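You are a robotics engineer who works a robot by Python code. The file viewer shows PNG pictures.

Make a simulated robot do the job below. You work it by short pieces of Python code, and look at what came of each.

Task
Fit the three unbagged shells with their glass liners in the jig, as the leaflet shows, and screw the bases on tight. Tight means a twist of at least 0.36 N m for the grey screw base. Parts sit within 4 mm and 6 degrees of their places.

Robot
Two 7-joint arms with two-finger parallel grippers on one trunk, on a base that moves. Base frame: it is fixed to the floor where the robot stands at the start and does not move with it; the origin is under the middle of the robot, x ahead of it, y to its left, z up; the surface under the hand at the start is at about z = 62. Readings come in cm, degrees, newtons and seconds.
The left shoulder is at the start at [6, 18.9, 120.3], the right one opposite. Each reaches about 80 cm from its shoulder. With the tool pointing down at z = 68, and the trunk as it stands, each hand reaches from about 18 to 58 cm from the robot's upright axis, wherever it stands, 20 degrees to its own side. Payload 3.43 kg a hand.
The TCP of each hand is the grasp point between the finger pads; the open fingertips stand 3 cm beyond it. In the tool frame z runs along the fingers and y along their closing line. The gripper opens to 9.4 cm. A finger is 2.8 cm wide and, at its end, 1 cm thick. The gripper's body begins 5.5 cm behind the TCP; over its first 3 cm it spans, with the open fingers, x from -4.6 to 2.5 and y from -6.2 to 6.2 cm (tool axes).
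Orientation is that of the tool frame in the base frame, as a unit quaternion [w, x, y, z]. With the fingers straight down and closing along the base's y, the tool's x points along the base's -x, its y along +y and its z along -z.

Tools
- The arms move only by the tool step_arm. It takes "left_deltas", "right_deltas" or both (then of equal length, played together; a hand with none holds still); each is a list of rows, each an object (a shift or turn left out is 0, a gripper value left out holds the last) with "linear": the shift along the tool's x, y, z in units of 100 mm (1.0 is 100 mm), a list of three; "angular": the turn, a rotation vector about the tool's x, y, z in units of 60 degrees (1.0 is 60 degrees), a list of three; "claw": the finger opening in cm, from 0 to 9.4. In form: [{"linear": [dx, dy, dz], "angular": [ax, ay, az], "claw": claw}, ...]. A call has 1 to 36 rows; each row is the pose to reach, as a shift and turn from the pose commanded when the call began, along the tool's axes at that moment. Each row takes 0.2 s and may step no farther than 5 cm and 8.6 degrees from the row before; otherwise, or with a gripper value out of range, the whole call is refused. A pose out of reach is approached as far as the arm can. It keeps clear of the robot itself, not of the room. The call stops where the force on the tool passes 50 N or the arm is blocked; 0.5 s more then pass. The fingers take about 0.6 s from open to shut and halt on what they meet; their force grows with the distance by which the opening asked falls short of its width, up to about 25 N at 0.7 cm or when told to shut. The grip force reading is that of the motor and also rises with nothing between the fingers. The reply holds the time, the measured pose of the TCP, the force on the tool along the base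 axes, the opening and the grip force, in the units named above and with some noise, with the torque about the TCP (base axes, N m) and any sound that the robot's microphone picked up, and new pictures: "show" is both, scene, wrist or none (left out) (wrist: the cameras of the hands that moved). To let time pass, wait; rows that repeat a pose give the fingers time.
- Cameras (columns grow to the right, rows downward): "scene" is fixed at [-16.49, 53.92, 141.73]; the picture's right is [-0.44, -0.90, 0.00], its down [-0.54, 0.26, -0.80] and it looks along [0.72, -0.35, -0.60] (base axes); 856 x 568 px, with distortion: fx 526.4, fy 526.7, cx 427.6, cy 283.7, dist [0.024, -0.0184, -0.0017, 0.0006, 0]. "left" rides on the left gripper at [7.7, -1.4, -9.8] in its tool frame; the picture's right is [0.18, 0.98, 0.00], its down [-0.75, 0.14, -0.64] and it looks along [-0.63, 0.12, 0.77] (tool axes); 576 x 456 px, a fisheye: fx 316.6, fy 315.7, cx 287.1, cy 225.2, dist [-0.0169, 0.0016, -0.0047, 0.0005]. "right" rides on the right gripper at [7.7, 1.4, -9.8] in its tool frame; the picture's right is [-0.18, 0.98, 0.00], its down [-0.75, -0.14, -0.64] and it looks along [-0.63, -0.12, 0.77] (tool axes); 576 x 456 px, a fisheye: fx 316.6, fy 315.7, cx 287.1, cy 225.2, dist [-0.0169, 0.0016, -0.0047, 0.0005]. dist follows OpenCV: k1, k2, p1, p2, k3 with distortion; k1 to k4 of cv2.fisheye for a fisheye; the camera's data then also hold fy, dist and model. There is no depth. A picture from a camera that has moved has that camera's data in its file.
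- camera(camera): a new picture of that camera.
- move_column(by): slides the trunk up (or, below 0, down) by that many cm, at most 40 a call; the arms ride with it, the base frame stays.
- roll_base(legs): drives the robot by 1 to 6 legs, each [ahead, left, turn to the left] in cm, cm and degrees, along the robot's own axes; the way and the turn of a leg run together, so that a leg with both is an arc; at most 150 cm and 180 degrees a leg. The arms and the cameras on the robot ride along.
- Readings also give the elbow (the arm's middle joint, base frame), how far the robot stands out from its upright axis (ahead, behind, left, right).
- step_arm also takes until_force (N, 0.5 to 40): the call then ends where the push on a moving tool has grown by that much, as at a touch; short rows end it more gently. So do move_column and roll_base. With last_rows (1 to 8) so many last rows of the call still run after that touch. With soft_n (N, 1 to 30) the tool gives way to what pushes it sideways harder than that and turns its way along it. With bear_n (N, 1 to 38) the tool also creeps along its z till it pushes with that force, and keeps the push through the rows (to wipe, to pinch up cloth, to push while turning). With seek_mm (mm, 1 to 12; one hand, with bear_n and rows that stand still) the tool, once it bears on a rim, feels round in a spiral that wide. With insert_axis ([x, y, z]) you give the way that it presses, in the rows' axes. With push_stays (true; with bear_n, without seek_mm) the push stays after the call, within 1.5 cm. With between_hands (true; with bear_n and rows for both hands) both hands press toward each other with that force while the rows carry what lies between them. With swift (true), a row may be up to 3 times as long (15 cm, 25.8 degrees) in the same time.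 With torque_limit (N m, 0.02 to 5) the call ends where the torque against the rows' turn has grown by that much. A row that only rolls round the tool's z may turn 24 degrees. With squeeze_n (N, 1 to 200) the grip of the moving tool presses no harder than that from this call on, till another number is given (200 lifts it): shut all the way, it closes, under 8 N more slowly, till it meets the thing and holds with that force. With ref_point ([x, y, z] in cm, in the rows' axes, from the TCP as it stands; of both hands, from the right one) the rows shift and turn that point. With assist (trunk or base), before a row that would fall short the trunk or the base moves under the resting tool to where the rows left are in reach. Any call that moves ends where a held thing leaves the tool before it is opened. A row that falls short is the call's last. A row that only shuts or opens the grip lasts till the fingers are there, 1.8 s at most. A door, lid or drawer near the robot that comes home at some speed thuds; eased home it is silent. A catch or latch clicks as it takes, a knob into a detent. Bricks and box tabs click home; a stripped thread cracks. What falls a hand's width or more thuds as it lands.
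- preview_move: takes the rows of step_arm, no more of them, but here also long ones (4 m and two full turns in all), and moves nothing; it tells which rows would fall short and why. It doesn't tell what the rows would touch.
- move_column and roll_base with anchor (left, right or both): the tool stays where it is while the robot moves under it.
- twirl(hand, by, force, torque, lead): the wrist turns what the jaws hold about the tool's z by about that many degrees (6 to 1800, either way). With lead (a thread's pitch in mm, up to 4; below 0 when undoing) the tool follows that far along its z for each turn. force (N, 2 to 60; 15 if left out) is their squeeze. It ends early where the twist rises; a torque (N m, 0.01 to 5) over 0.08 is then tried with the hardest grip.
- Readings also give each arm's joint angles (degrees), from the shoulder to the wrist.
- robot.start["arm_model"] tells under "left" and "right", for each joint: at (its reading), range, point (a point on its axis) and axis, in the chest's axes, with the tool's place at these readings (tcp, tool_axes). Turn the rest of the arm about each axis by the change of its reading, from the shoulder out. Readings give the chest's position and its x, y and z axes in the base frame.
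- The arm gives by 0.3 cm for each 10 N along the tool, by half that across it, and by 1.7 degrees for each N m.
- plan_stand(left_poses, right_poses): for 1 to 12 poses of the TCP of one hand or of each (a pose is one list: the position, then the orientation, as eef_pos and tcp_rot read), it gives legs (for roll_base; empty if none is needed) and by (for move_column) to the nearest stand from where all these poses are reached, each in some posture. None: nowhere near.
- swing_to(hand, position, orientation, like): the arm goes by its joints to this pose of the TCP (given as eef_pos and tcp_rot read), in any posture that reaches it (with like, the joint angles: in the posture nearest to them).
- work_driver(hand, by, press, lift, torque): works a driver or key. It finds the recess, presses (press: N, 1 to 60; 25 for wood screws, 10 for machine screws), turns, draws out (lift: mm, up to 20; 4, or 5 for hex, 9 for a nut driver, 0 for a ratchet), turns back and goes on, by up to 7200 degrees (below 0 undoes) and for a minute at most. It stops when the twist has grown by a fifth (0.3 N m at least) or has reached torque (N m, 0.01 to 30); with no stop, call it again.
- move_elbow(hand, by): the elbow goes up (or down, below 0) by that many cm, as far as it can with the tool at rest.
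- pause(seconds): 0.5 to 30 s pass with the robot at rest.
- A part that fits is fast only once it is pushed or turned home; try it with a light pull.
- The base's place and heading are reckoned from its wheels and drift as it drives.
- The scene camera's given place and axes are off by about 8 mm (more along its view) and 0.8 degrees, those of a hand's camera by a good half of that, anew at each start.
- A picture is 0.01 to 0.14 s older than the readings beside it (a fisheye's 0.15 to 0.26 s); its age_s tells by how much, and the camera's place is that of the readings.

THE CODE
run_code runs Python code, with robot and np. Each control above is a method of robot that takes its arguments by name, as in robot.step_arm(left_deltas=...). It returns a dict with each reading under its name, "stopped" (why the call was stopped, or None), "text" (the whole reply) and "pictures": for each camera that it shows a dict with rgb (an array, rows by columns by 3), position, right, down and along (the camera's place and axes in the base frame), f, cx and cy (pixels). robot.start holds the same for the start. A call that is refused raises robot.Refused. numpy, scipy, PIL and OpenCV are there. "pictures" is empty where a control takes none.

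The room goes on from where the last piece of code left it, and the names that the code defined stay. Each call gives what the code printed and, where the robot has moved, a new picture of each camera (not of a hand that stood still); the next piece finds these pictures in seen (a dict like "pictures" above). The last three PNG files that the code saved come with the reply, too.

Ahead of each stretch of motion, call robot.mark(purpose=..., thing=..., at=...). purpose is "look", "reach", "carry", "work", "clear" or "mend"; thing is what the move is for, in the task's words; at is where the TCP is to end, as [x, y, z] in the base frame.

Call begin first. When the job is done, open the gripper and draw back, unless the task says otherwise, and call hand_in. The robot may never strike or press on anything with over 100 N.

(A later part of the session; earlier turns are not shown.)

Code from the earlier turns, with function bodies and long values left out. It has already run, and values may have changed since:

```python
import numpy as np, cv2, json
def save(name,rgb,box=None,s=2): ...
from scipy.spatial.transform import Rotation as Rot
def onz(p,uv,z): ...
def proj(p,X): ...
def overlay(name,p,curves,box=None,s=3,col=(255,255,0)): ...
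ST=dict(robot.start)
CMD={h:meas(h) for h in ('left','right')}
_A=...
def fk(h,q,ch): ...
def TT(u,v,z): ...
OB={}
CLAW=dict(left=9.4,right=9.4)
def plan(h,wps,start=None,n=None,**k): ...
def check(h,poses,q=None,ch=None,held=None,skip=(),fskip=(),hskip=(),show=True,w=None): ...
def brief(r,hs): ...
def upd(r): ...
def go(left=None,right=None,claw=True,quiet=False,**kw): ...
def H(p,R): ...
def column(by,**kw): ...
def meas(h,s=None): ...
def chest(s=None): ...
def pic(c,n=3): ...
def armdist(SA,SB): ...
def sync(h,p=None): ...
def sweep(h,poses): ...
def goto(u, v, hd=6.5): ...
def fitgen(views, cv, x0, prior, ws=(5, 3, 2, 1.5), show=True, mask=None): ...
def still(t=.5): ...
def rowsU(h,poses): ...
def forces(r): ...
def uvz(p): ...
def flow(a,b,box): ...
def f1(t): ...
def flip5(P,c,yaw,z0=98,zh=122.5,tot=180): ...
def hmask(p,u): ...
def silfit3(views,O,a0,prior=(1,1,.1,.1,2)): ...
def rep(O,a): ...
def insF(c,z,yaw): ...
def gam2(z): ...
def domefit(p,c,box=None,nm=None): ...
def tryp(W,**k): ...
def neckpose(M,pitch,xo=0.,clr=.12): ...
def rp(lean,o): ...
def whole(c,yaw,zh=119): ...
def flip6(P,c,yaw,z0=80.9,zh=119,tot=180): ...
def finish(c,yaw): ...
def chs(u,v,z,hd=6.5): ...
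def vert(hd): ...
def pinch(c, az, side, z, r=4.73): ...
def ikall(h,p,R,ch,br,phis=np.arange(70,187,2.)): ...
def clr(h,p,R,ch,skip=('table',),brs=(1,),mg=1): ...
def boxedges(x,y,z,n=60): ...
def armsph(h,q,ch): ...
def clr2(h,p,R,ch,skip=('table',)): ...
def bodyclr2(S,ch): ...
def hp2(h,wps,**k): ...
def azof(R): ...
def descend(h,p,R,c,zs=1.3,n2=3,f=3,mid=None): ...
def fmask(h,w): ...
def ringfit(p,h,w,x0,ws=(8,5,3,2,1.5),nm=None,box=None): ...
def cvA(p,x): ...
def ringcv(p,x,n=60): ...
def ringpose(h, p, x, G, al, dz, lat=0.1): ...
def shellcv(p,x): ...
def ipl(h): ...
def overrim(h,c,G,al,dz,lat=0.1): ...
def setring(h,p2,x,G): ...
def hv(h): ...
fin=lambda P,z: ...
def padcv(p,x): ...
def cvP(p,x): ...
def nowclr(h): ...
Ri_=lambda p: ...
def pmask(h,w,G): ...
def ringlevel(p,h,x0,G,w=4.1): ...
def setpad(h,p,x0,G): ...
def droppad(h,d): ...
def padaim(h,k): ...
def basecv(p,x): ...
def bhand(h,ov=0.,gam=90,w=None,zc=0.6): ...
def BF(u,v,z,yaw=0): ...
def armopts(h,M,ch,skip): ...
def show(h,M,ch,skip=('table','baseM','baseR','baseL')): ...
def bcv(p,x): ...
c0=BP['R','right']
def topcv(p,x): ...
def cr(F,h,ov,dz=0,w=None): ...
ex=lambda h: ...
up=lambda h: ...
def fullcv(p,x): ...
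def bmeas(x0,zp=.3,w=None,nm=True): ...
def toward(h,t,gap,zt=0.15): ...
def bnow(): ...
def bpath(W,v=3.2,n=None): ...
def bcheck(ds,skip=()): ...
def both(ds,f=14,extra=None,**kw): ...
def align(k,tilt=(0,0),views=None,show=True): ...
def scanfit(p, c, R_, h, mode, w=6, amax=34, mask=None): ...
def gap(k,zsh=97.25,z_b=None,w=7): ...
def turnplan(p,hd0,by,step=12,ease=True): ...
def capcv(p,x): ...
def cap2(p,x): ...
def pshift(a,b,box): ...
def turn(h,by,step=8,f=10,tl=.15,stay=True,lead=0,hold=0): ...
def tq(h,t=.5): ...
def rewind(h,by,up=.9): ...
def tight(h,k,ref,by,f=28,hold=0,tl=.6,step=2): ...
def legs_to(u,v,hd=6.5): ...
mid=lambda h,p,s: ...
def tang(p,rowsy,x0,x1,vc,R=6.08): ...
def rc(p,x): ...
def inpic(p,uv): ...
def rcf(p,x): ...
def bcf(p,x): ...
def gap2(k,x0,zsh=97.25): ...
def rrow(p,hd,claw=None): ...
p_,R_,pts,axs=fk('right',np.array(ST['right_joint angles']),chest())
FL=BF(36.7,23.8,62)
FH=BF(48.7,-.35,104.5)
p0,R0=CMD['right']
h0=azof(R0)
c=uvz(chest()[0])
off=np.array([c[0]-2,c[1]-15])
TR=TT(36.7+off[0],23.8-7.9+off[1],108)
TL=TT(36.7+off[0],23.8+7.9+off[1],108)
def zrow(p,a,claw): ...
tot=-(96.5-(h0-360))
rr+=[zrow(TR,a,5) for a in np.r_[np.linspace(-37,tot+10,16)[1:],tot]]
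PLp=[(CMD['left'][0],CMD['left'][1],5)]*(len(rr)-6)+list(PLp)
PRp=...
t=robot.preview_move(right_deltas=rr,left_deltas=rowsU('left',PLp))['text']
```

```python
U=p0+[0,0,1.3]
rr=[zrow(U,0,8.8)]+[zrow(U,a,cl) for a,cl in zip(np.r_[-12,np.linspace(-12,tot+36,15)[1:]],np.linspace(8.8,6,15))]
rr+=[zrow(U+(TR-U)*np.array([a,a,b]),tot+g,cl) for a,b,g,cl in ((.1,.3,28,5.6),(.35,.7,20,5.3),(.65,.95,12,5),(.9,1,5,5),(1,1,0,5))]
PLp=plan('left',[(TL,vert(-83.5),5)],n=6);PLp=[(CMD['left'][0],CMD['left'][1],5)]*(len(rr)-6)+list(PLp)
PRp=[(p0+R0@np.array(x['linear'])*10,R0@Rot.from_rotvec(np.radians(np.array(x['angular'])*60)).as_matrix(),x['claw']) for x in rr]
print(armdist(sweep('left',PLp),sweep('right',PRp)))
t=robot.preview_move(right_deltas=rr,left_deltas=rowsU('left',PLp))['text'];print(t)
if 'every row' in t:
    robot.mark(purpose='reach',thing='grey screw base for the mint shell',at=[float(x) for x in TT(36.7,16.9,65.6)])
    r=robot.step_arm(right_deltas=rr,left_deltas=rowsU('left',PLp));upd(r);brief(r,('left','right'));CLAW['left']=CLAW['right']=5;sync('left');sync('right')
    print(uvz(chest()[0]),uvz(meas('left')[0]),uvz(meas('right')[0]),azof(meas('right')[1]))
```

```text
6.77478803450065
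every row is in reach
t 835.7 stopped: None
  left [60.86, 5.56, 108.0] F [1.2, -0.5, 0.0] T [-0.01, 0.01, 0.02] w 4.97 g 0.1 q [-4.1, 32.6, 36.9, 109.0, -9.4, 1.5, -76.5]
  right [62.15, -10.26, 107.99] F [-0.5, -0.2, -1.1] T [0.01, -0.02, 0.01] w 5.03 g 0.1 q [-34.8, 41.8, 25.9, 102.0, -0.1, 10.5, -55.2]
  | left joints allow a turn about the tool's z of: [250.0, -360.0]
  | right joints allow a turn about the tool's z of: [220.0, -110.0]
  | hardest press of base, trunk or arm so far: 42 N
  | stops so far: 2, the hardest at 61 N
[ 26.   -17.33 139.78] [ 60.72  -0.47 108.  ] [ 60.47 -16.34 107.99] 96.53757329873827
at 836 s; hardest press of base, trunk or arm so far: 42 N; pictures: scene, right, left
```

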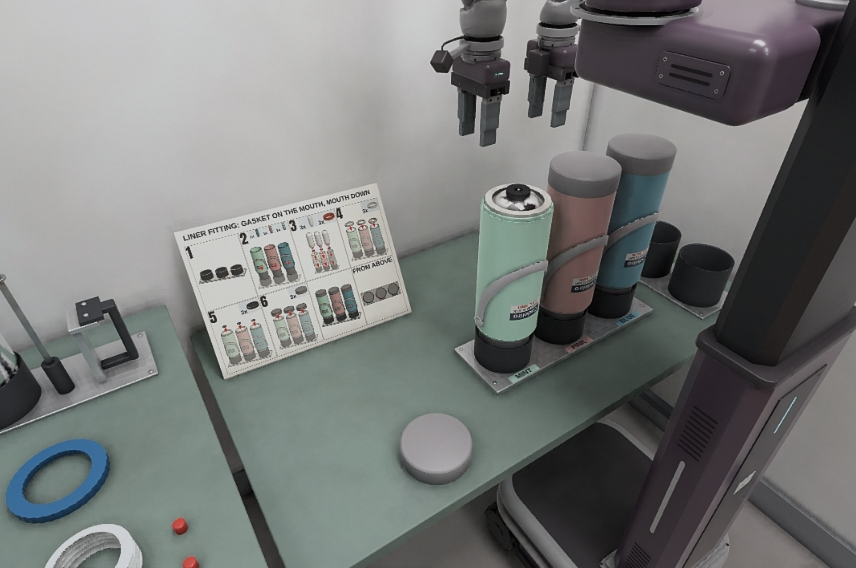

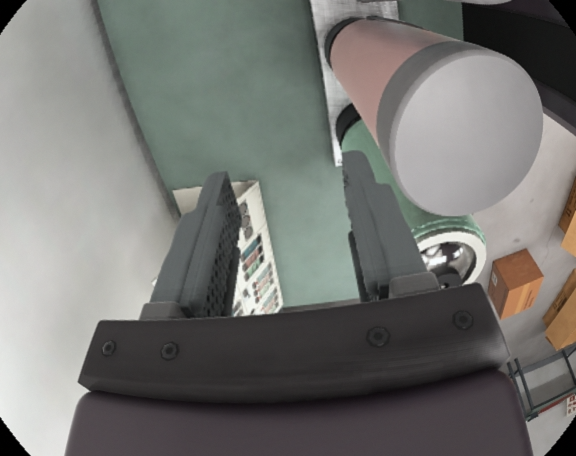

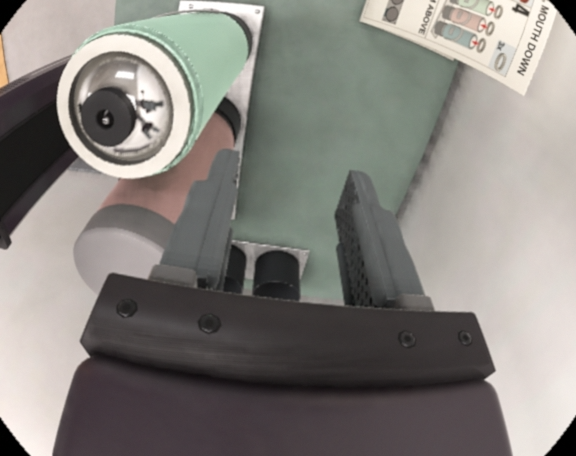

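```python
r=goto(2,15);r=still(.5)
print(uvz(chest()[0]),uvz(meas('left')[0]),uvz(meas('right')[0]),azof(meas('left')[1]),azof(meas('right')[1]))
o=bmeas(TT(36.7,23.8,65.45),zp=.05)
```

```text
t 838.7 stopped: None
  left [33.08, 35.8, 108.03] F [-0.1, -0.3, -0.2] T [0.01, -0.02, 0.0] w 4.97 g 0.0 q [-3.9, 32.5, 37.0, 109.1, -9.5, 1.5, -76.5]
  right [34.27, 19.85, 107.97] F [-0.8, -0.5, -0.7] T [0.02, -0.01, -0.03] w 5.03 g 0.1 q [-34.9, 41.8, 25.8, 102.0, -0.1, 10.5, -55.1]
  | hardest press of base, trunk or arm so far: 42 N
  | stops so far: 2, the hardest at 61 N
[0.16, 15.58, 5.0] [-0.02, 15.66, 139.75] [39.9, 26.1, 27.5, 27.8]
[  1.23  15.4  139.84] [ 35.98  32.16 108.08] [ 35.69  16.18 107.91] -83.78637612480468 96.21390903107155
left [36.36 24.68 65.45] in tool [-7.82  0.28 42.56] cmd-meas [-0.18  0.14] -0.05
right [36.37 24.11 65.44] in tool [-8.15 -0.71 42.71] cmd-meas [-0.11  0.2 ] -0.21
at 839 s; hardest press of base, trunk or arm so far: 42 N; pictures: scene, right, left, l.png, r.png
```

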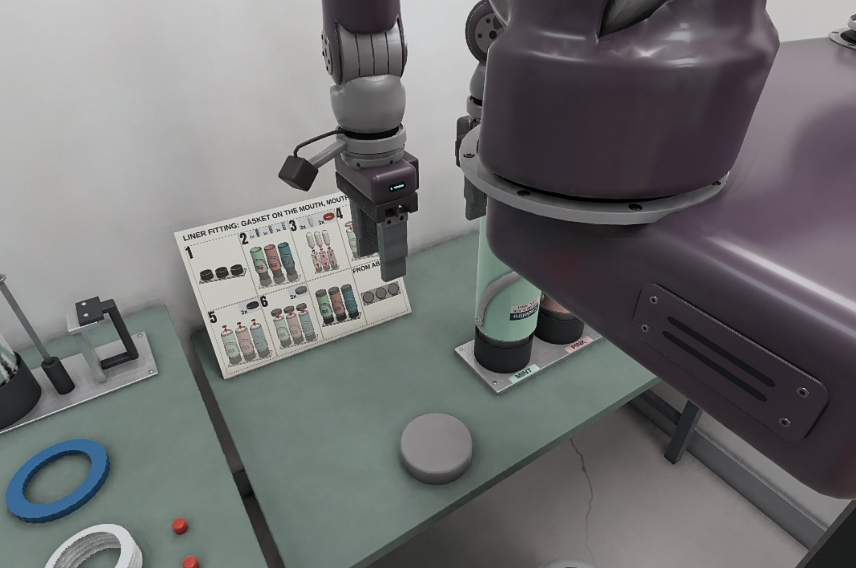

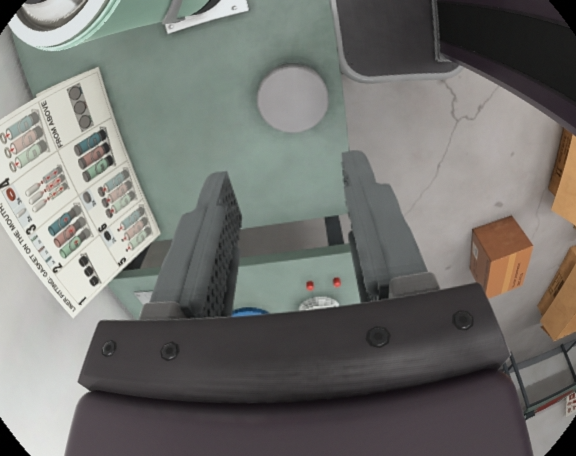

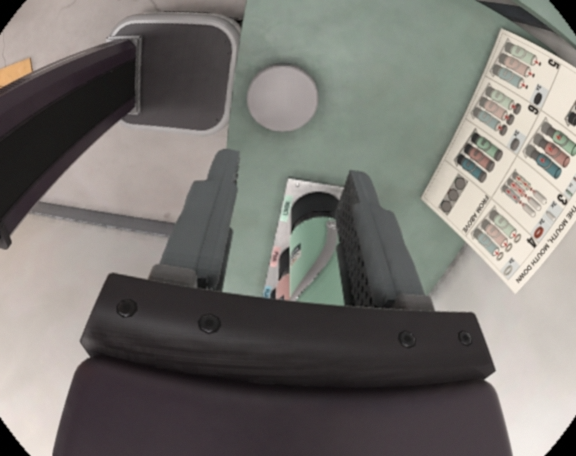

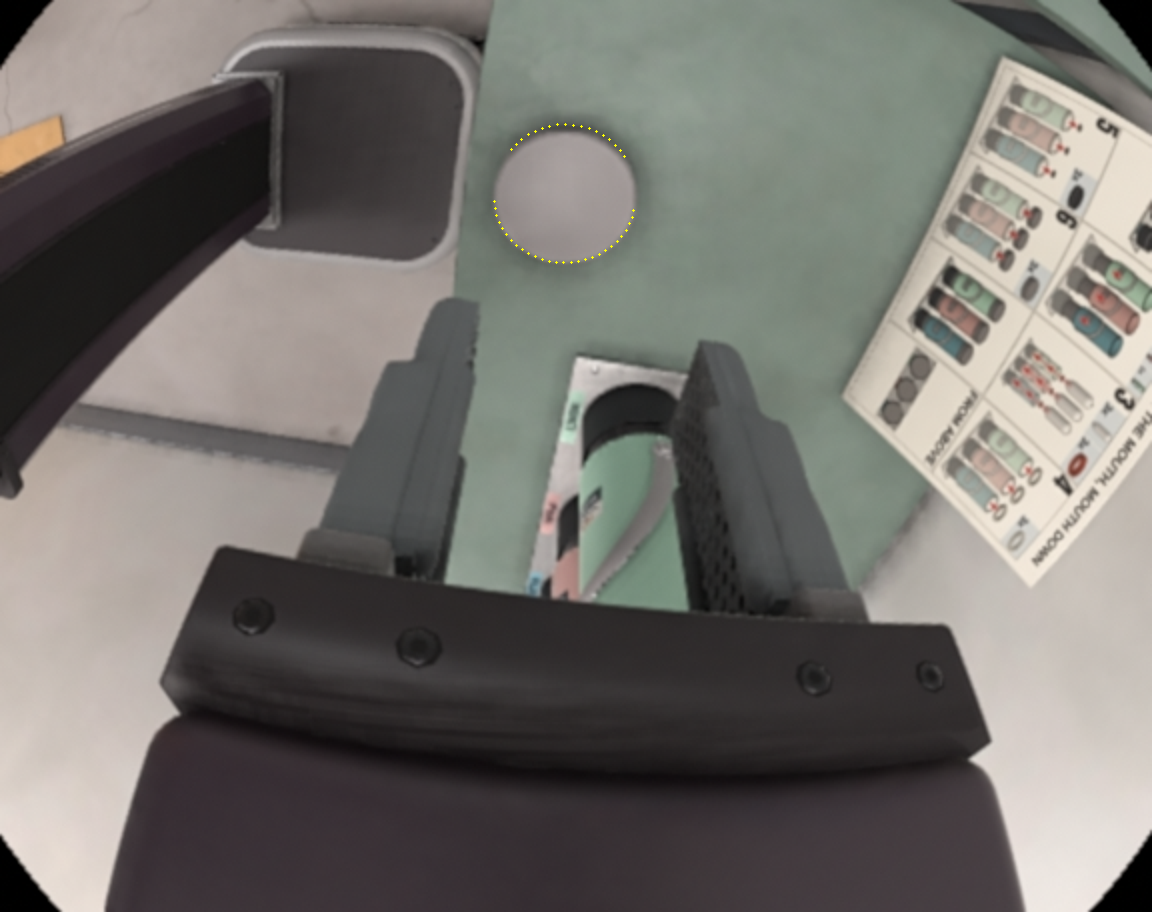

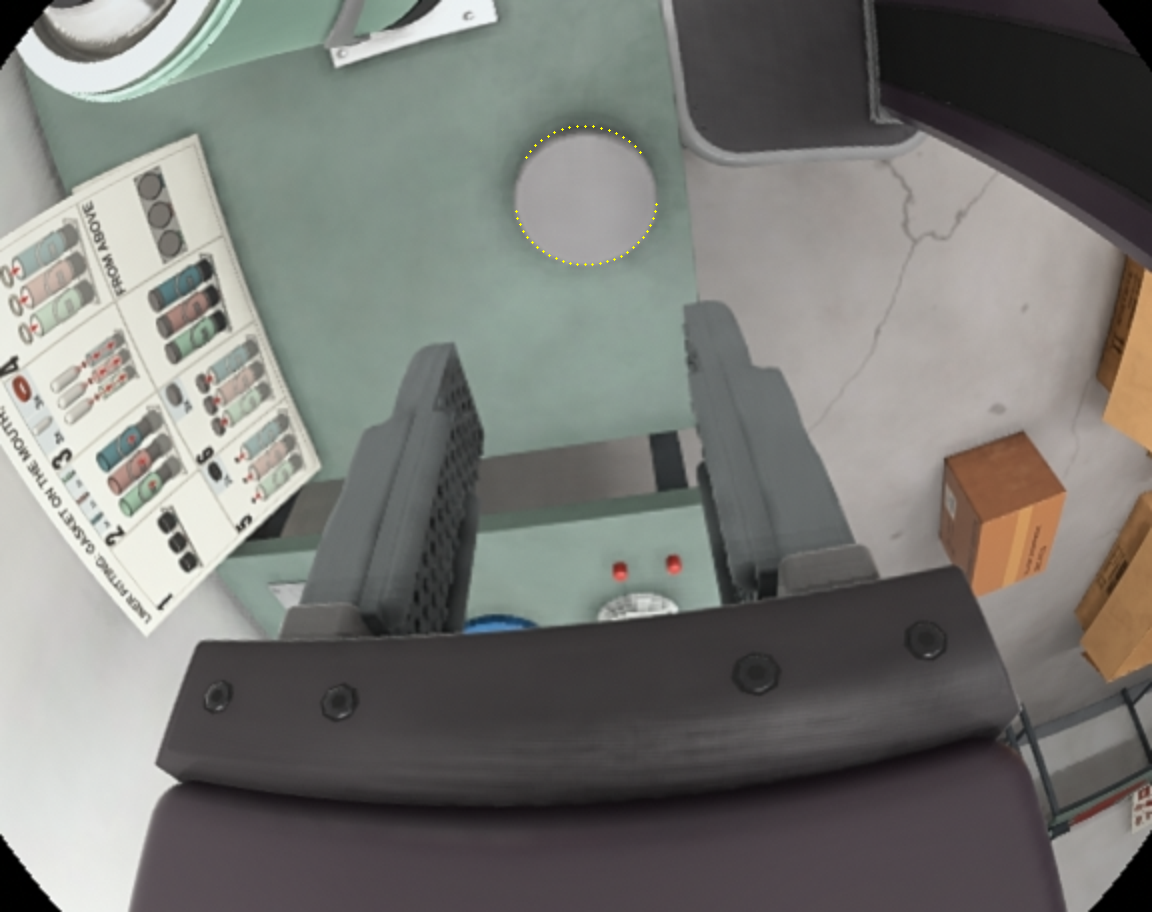

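```python
c=uvz(chest()[0])
for h in ('left','right'):
    p,R=meas(h);check(h,[(np.r_[p[:2],zz],R,5) for zz in np.linspace(80,65.6,6)],ch=chs(c[0],c[1],111.8),skip=('table','baseL'))
r=column(-28);r=still(.5)
o=bmeas(TT(36.37,24.4,65.45),zp=.05);print(uvz(meas('left')[0]),uvz(meas('right')[0]))
```

```text
left n 6 ikerr 0.01 qend [ -4.  49.  63.  67. -13.   1. -72.] qmin [ -4.  35.  34.  67. -13.   1. -78.] qmax [ -4.  49.  63. 110.  -8.   1. -72.] 
    [(('body', 'tableL'), (11.6, 5)), (('arm', 'tableL'), (17.8, 5)), (('fing', 'tableL'), (20.4, 0)), (('body', 'mintJ'), (22.6, 0)), (('arm', 'mintJ'), (23.6, 5))]
right n 6 ikerr 0.00 qend [-34.  68.  28.  82.   1.   3. -56.] qmin [-34.  42.  26.  82.   0.   3. -56.] qmax [-34.  68.  28. 102.   1.  10. -55.] 
    [(('body', 'mintJ'), (7.0, 1)), (('body', 'cupM'), (9.4, 5)), (('body', 'mintD'), (9.4, 0)), (('arm', 'mintJ'), (9.8, 5)), (('fing', 'mintJ'), (10.6, 4))]
t 843.1 stopped: None
  left [32.95, 35.59, 80.23] F [0.8, 0.7, -1.1] T [0.02, 0.01, -0.01] w 4.97 g 0.0 q [-3.9, 32.4, 37.9, 108.3, -10.6, 1.5, -75.5]
  right [34.46, 19.74, 80.16] F [0.2, -0.2, -0.2] T [0.0, -0.01, 0.0] w 5.03 g 0.2 q [-34.9, 41.3, 27.4, 100.8, 0.0, 10.6, -55.2]
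  | hardest press of base, trunk or arm so far: 42 N
  | stops so far: 2, the hardest at 61 N
[0.1, 15.56, 112.06]
left [36.53 24.52 65.42] in tool [-7.79  0.52 14.53] cmd-meas [-0.23 -0.08] 0.23
right [36.48 24.31 65.49] in tool [-8.21 -0.66 14.65] cmd-meas [0.04 0.03] -0.02
[35.85 32.12 80.2 ] [35.82 16.19 80.12]
at 844 s; hardest press of base, trunk or arm so far: 42 N; pictures: scene, right, left, l.png, r.png
```

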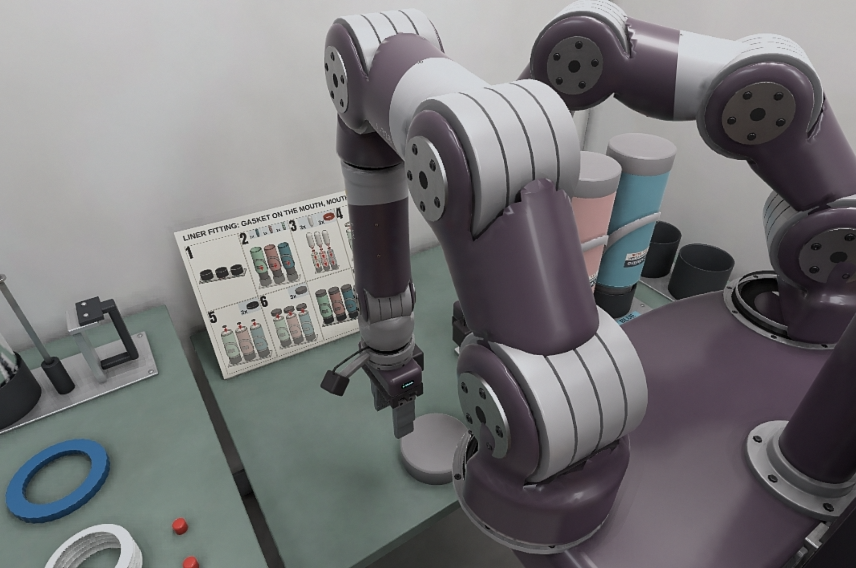

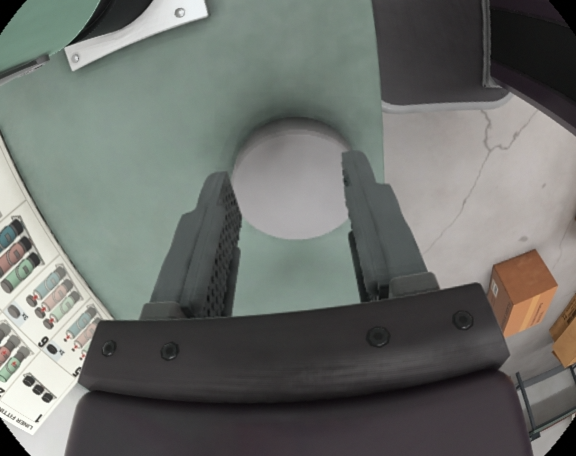

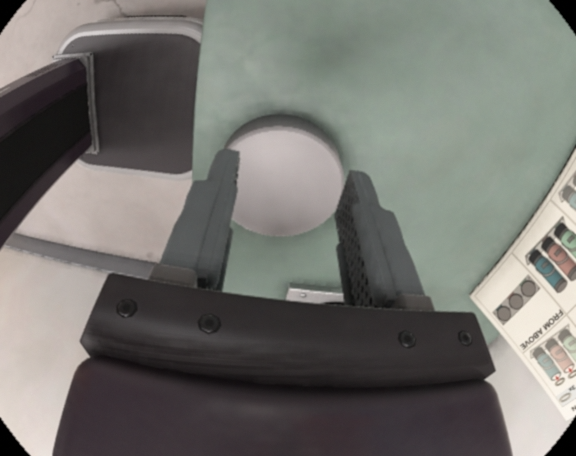

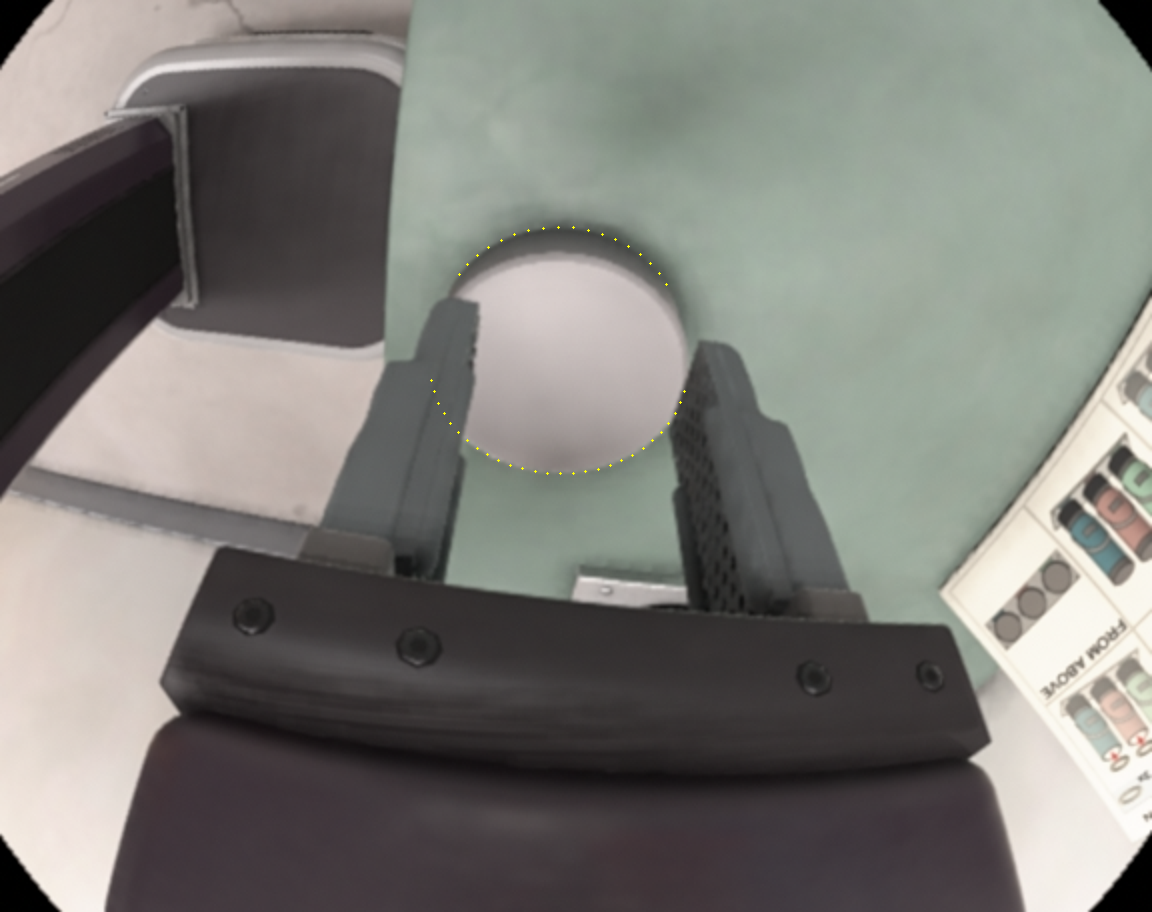

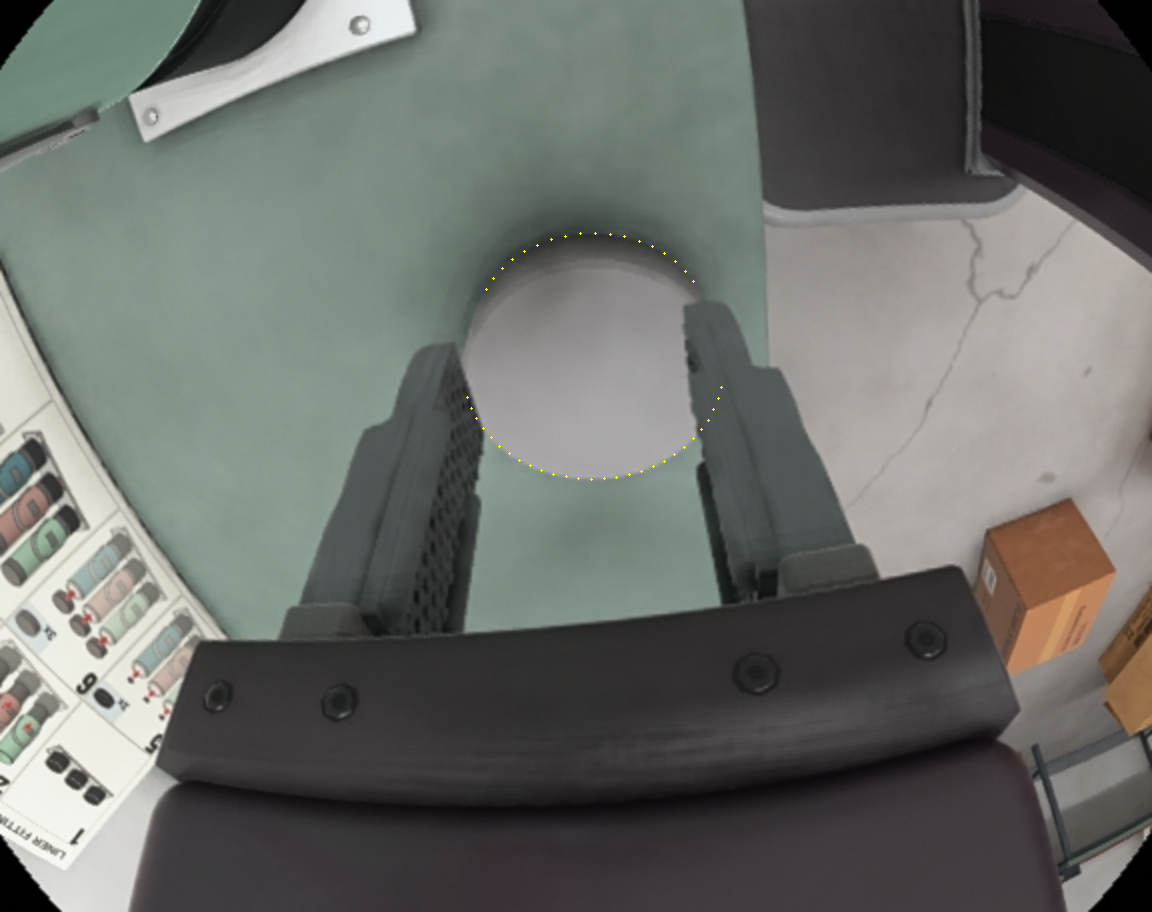

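```python
sync('left');sync('right')
F=BF(36.5,24.42,62)
PL=plan('left',[cr(F,'left',-.8,6),cr(F,'left',-.7,1.0)],v=3.2);PR=plan('right',[cr(F,'right',-.8,6),cr(F,'right',-.7,1.0)],n=len(PL))
t=robot.preview_move(left_deltas=rowsU('left',PL),right_deltas=rowsU('right',PR))['text'];print(t)
if 'every row' in t:
    r=go(left=PL,right=PR)
    for h in ('left','right'): print(uvz(meas(h)[0]),uvz(CMD[h][0]),ST[h+'_tcp_rot'])
    print(uvz(chest()[0]))
    o=bmeas(TT(36.5,24.42,65.45),zp=.1)
```

```text
every row is in reach
t 846.0 stopped: None
  left [33.76, 35.7, 66.48] F [-0.2, 0.0, 0.6] T [0.0, 0.0, 0.0] w 4.97 g 0.0 q [-3.9, 49.3, 59.3, 71.4, -14.7, -0.1, -71.0]
  right [35.03, 20.49, 66.51] F [-0.3, 0.7, -0.4] T [-0.01, 0.0, -0.02] w 5.03 g 0.0 q [-35.1, 66.4, 28.3, 80.4, -0.1, 5.1, -54.8]
  | left joints allow a turn about the tool's z of: [250.0, -360.0]
  | right joints allow a turn about the tool's z of: [230.0, -120.0]
  | hardest press of base, trunk or arm so far: 42 N
  | stops so far: 2, the hardest at 61 N
[36.66 32.15 66.48] [36.5  32.06 66.6 ] [0.001, 0.671, 0.742, 0.0]
[36.46 16.89 66.51] [36.5  16.78 66.6 ] [0.001, 0.739, -0.674, 0.0]
[  1.24  15.37 112.06]
left [36.64 24.37 65.45] in tool [-7.71 -0.12  1.02] cmd-meas [-0.24 -0.02] 0.12
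right [36.6  24.48 65.45] in tool [-7.69 -0.    1.14] cmd-meas [-0.05 -0.02] -0.02
at 846 s; hardest press of base, trunk or arm so far: 42 N; pictures: scene, right, left, l.png, r.png
```

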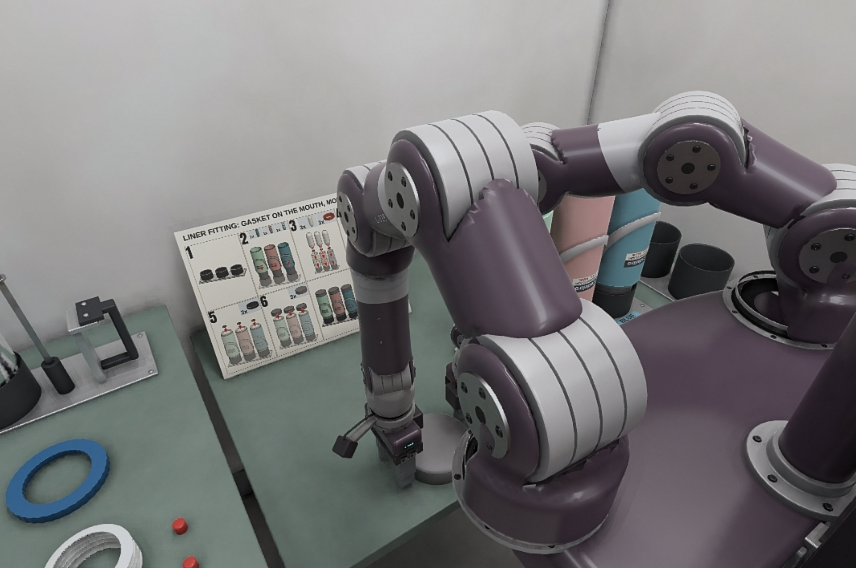

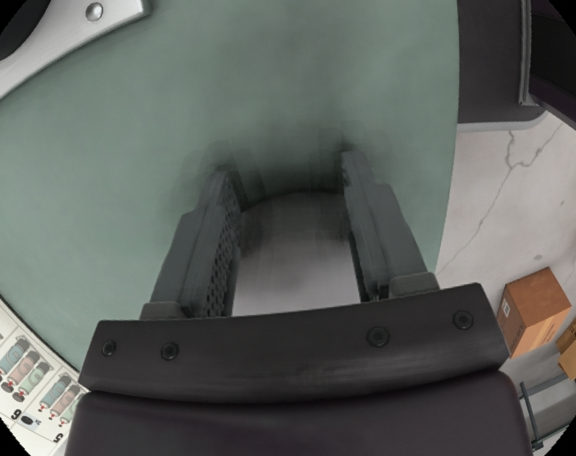

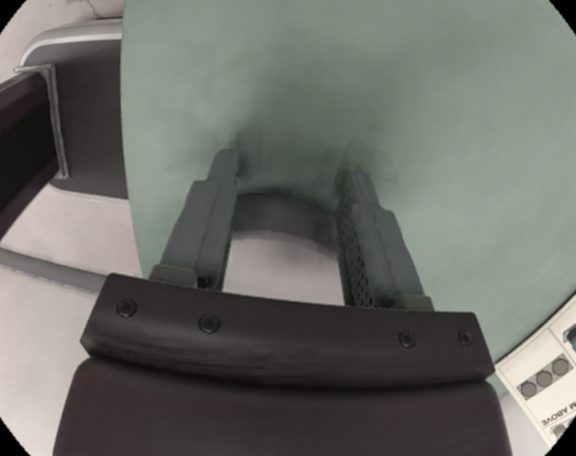

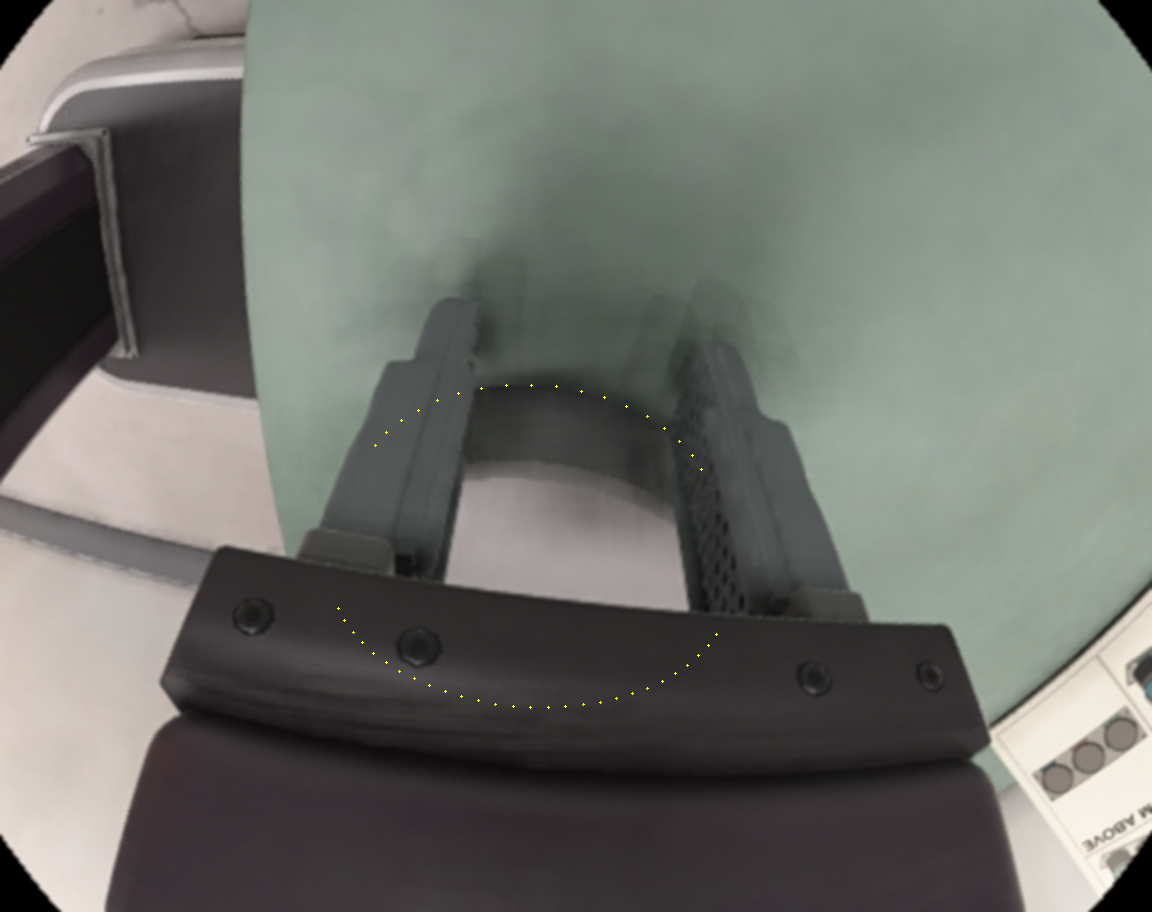

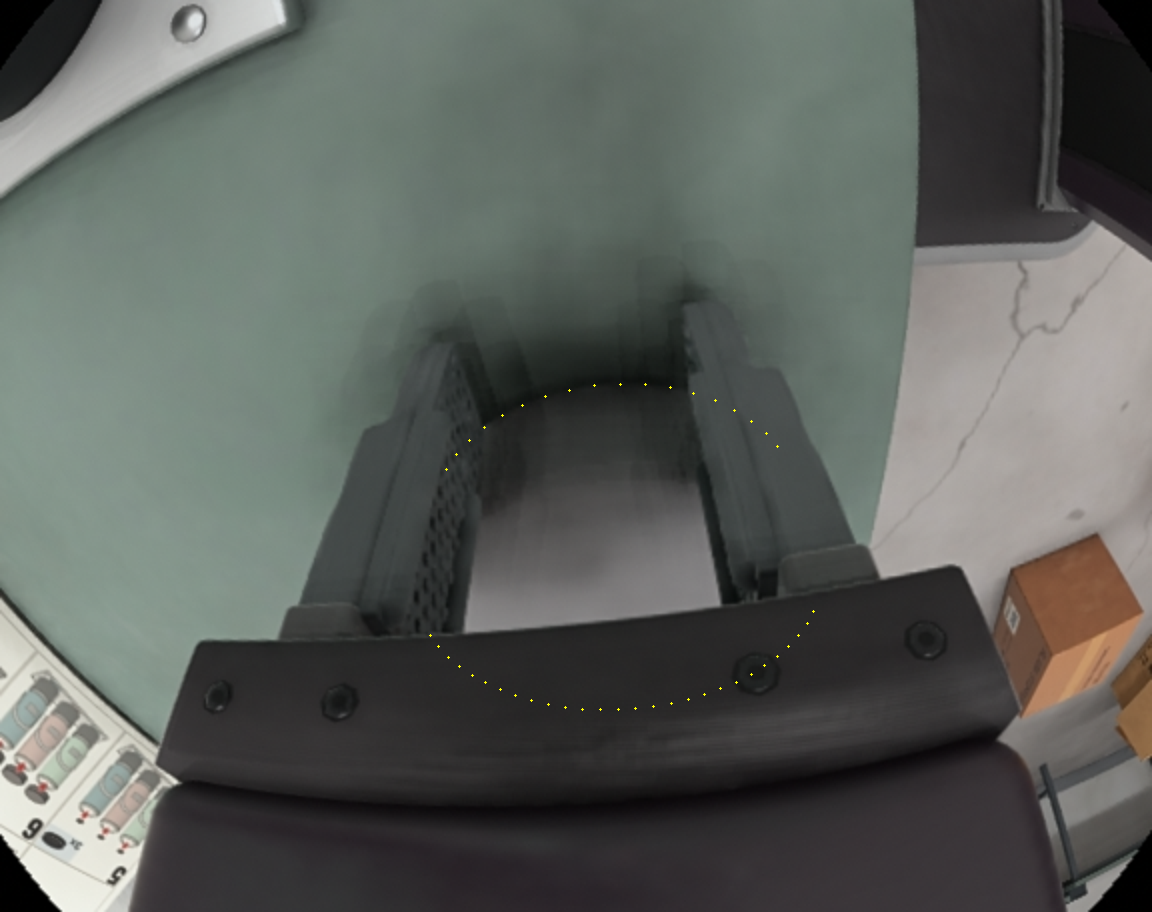

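```python
pl=toward('left',np.array([-7.71,-.1,1.02]),.12);prr=toward('right',np.array([-7.69,0,1.1]),.12);print(uvz(pl),uvz(prr))
r=go(left=[mid('left',pl,.6),mid('left',pl,1)],right=[mid('right',prr,.6),mid('right',prr,1)],until_force=8)
if not r['stopped']:
    RC={h:CMD[h][1] for h in CMD}
    r=both([np.zeros(3)]*6,f=12);forces(r)
    print(uvz(meas('left')[0]),uvz(meas('right')[0]),uvz(bnow()))
    if abs(r['left_wrist_force'][1])>9 and abs(r['right_wrist_force'][1])>9:
        robot.mark(purpose='carry',thing='grey screw base onto the mint shell',at=[float(x) for x in TT(48.7,-7.3,101.7)])
        r=both([np.array([0,0,z]) for z in (.15,.5,1.0)],f=15)
```

```text
[36.4  31.41 65.73] [36.5  17.41 65.65]
t 847.0 stopped: None
  left [33.78, 35.08, 65.61] F [-0.3, 0.2, 0.4] T [0.02, 0.05, 0.03] w 4.97 g 0.1 q [-4.9, 51.1, 59.9, 69.0, -14.2, -0.1, -70.4]
  right [34.84, 21.2, 65.63] F [-0.9, 0.6, 0.2] T [0.01, -0.01, -0.03] w 5.03 g 0.0 q [-36.0, 68.5, 27.7, 78.3, -0.1, 5.6, -53.9]
  | left joints allow a turn about the tool's z of: [250.0, -360.0]
  | right joints allow a turn about the tool's z of: [230.0, -120.0]
  | hardest press of base, trunk or arm so far: 42 N
  | stops so far: 2, the hardest at 61 N
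t 848.3 stopped: None
  left [33.59, 34.94, 65.61] F [-3.2, 12.2, 0.4] T [0.05, 0.01, -0.31] w 5.04 g 1.7 q [-5.5, 50.9, 60.2, 68.8, -14.2, 0.3, -70.4]
  right [34.85, 21.09, 65.54] F [3.5, -11.8, 1.8] T [-0.08, -0.05, -0.08] w 5.07 g 1.9 q [-36.1, 68.6, 27.7, 78.2, 0.2, 5.8, -54.5]
  | left joints allow a turn about the tool's z of: [250.0, -360.0]
  | right joints allow a turn about the tool's z of: [230.0, -120.0]
  | hardest press of base, trunk or arm so far: 42 N
  | stops so far: 2, the hardest at 61 N
left F uvz [-1.9 10.5  0.3] T [ 0.05  0.   -0.31] w 5.04 g 1.7 dev [0. 0. 0.]
right F uvz [  1.8 -10.2   0.8] T [-0.09 -0.04 -0.08] w 5.07 g 1.9 dev [0. 0. 0.]
[36.42 31.41 65.61] [36.34 17.51 65.54] [36.33 24.46 61.91]
t 849.4 stopped: None
  left [33.51, 34.85, 66.69] F [-4.9, 14.9, 0.2] T [0.09, 0.05, -0.36] w 5.05 g 1.4 q [-5.6, 48.5, 60.7, 70.5, -14.3, 0.6, -70.3]
  right [34.71, 21.16, 66.57] F [4.3, -15.0, 0.0] T [-0.12, -0.05, -0.03] w 5.14 g 2.7 q [-36.1, 66.7, 27.9, 79.7, 0.1, 6.1, -54.3]
  | left joints allow a turn about the tool's z of: [250.0, -360.0]
  | right joints allow a turn about the tool's z of: [230.0, -120.0]
  | hardest press of base, trunk or arm so far: 42 N
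  | stops so far: 2, the hardest at 61 N
at 849 s; hardest press of base, trunk or arm so far: 42 N; pictures: scene, right, left
```

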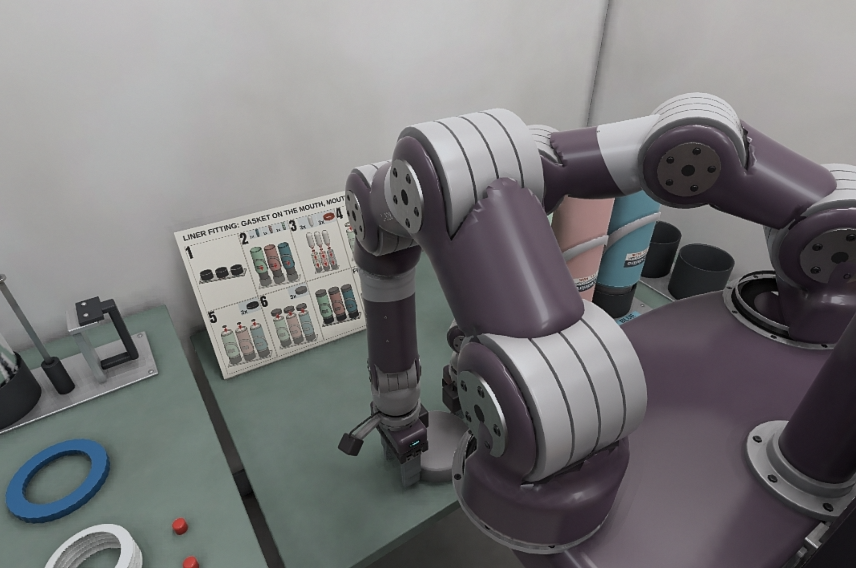

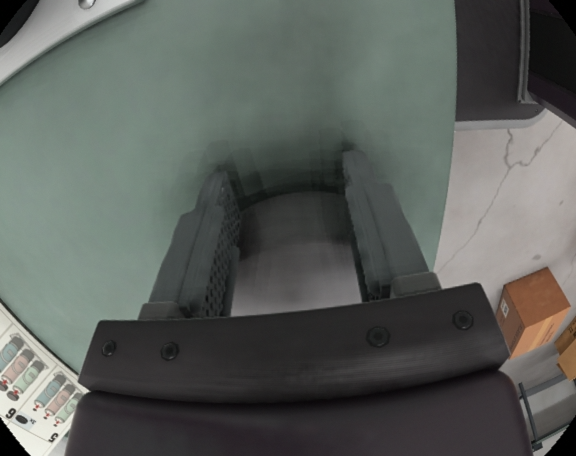

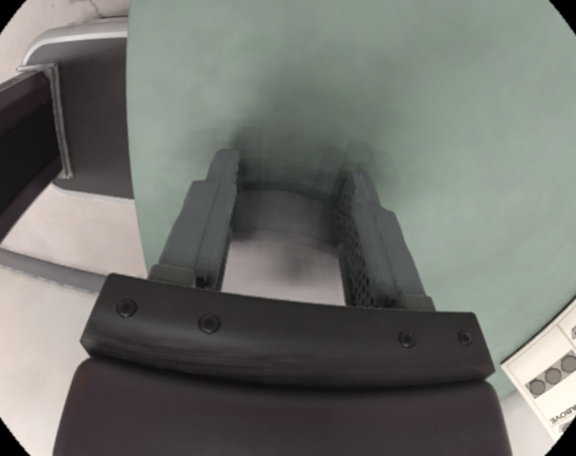

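```python
r=column(24)
for h in CMD: CMD[h]=(meas(h)[0],RC[h])
OB.pop('baseL',None)
b=uvz(bnow());c=uvz(chest()[0]);print(b,c)
tgt=np.array([c[0]+31.7,c[1]-5.4])
ds=bpath([TT(b[0]-.6,b[1]-2,96),TT(tgt[0]+.6,tgt[1]+5,103.5),TT(tgt[0],tgt[1],104.6)],v=3.0)
if bcheck(ds):
    r=both(ds,f=15,extra={'left':TT(-.12,0,0)});print(uvz(bnow()),uvz(chest()[0]));print(uvz(meas('left')[0]),uvz(meas('right')[0]))
```

```text
t 853.1 stopped: None
  left [33.41, 34.82, 90.48] F [-4.5, 15.6, -0.5] T [0.12, 0.01, -0.37] w 5.04 g 2.3 q [-5.6, 45.9, 61.3, 72.2, -5.9, 1.0, -78.7]
  right [34.86, 21.18, 90.43] F [5.2, -15.5, -0.2] T [-0.1, -0.02, -0.14] w 5.14 g 2.7 q [-36.2, 65.3, 26.8, 82.4, 0.4, 6.0, -54.5]
  | hardest press of base, trunk or arm so far: 42 N
  | stops so far: 2, the hardest at 61 N
[0.12, 15.73, 135.03]
[36.23 24.45 86.78] [  1.25  15.53 135.03]
left n 11 ikerr 0.02 qend [-34.  15.  51.  98.  -0.  17. -56.] qmin [-34.  14.  51.  74.  -5.   1. -80.] qmax [ -6.  44.  61. 100.  -0.  17. -56.] 
    [(('held', 'mintD'), (9.0, 10)), (('held', 'mintJ'), (9.3, 10)), (('fing', 'mintD'), (15.5, 10)), (('fing', 'mintJ'), (15.6, 10)), (('held', 'pinkD'), (17.9, 10))]
right n 11 ikerr 0.02 qend [-15.  25.  31. 120.   0.   4. -76.] qmin [-36.  25.  27.  84.   0.   4. -76.] qmax [-15.  64.  31. 120.   0.   7. -55.] 
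    [(('body', 'mintJ'), (8.1, 0)), (('body', 'mintD'), (8.2, 0)), (('held', 'mintD'), (8.9, 10)), (('fing', 'mintD'), (9.1, 10)), (('held', 'mintJ'), (9.2, 10))]
every row is in reach 11
t 855.8 stopped: None
  left [31.7, 19.53, 108.3] F [-0.2, 0.0, 0.2] T [0.04, 0.01, 0.02] w 4.97 g 0.0 q [-34.6, 16.6, 48.5, 98.2, -1.0, 16.7, -54.1]
  right [32.94, 7.18, 108.52] F [-0.1, 0.0, -0.3] T [0.03, 0.02, -0.04] w 5.02 g 0.1 q [-16.1, 23.7, 32.0, 119.5, 1.9, 4.8, -76.3]
  | left joints allow a turn about the tool's z of: [110.0, -220.0]
  | right joints allow a turn about the tool's z of: [360.0, -260.0]
  | heard: thud
  | hardest press of base, trunk or arm so far: 42 N
  | stops so far: 2, the hardest at 61 N
[ 33.05  10.07 104.75] [  1.14  15.31 135.06]
[ 33.05  16.26 108.3 ] [ 33.09   3.85 108.52]
at 856 s; hardest press of base, trunk or arm so far: 42 N; pictures: scene, right, left
```

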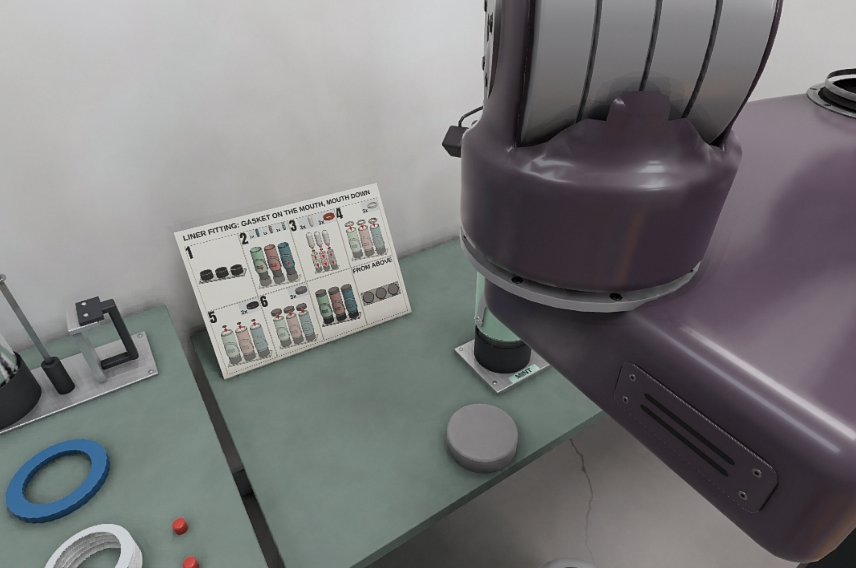

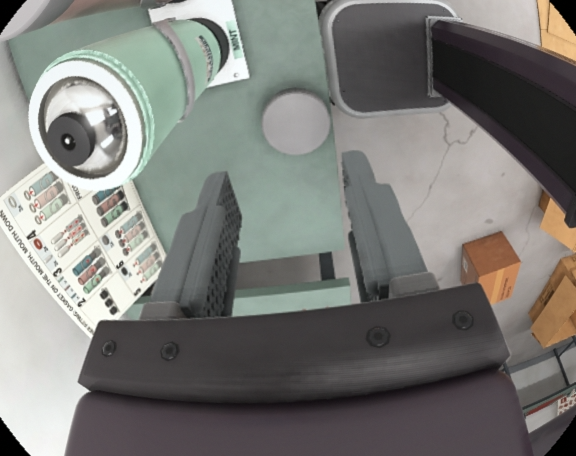

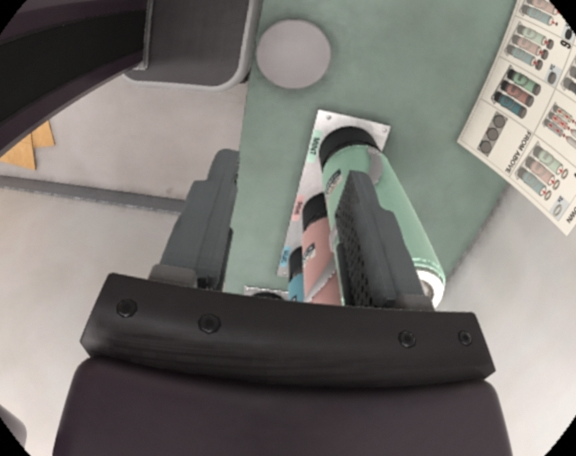

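```python
r=still(.5)
p=pic('scene',6);c0=onz(p,np.array([[482,431.]]),65.45)[0];print(uvz(c0))
save('s.png',p['rgb'],(400,320,600,500),6)
for h in ('left','right'):
    q=pic(h,6);c0=onz(q,np.array([[294,55.]] if h=='left' else [[297,124.]]),65.45)[0]
    x=fitgen([q],fullcv,c0,[1,1,.05],ws=(8,5,3,2,1.5),mask=fmask(h,5),show=False);print(h,uvz(x));uv=proj(q,x[None])[0].astype(int)
    overlay(h[0]+'.png',q,[fullcv(q,x)[0]],(int(uv[0]-80),max(0,int(uv[1]-60)),int(uv[0]+80),max(0,int(uv[1]-60))+120),7)
```

```text
Traceback (most recent call last):
  File "code459", line 2, in <module>
    p=pic('scene',6);c0=onz(p,np.array([[482,431.]]),65.45)[0];print(uvz(c0))
                                                                     ~~~^^^^
  File "code259", line 8, in uvz
    def uvz(p): return np.r_[Tm@np.array(p)[:2],p[2]].round(2)
                                ~~~~~~~~~~~^^^^
IndexError: too many indices for array: array is 0-dimensional, but 1 were indexed
at 856 s; hardest press of base, trunk or arm so far: 42 N; pictures: scene
```

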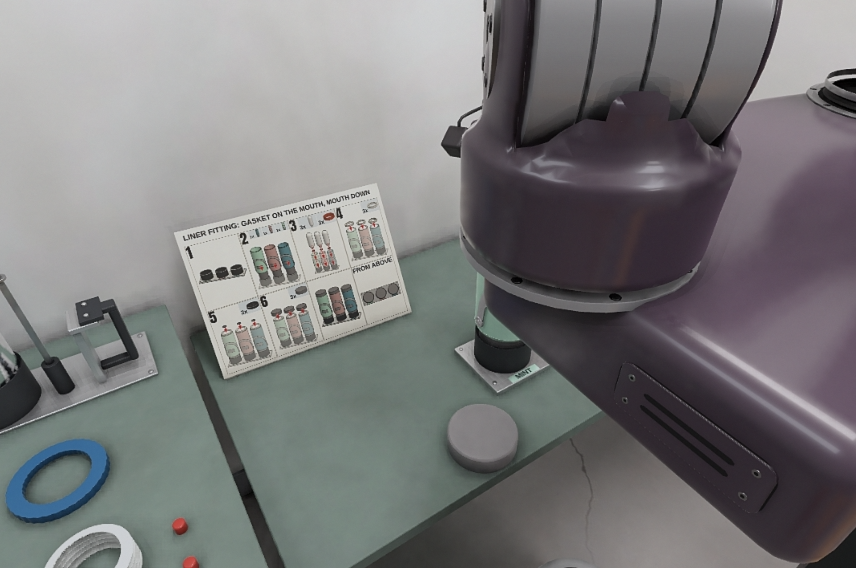

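```python
c0=onz(p,np.array([482,431.]),65.45);print(uvz(c0))
save('s.png',p['rgb'],(400,320,600,500),6)
for h in ('left','right'):
    q=pic(h,6);c0=onz(q,np.array([294,55.] if h=='left' else [297,124.]),65.45)
    x=fitgen([q],fullcv,c0,[1,1,.05],ws=(8,5,3,2,1.5),mask=fmask(h,5),show=False);print(h,uvz(x));uv=proj(q,x).ravel().astype(int)
    overlay(h[0]+'.png',q,[fullcv(q,x)[0]],(int(uv[0]-80),max(0,int(uv[1]-60)),int(uv[0]+80),max(0,int(uv[1]-60))+120),7)
```

```text
[34.12 15.99 65.45]
left [33.68 16.53 65.42]
right [33.86 16.18 65.45]
at 856 s; hardest press of base, trunk or arm so far: 42 N; pictures: s.png, l.png, r.png
```

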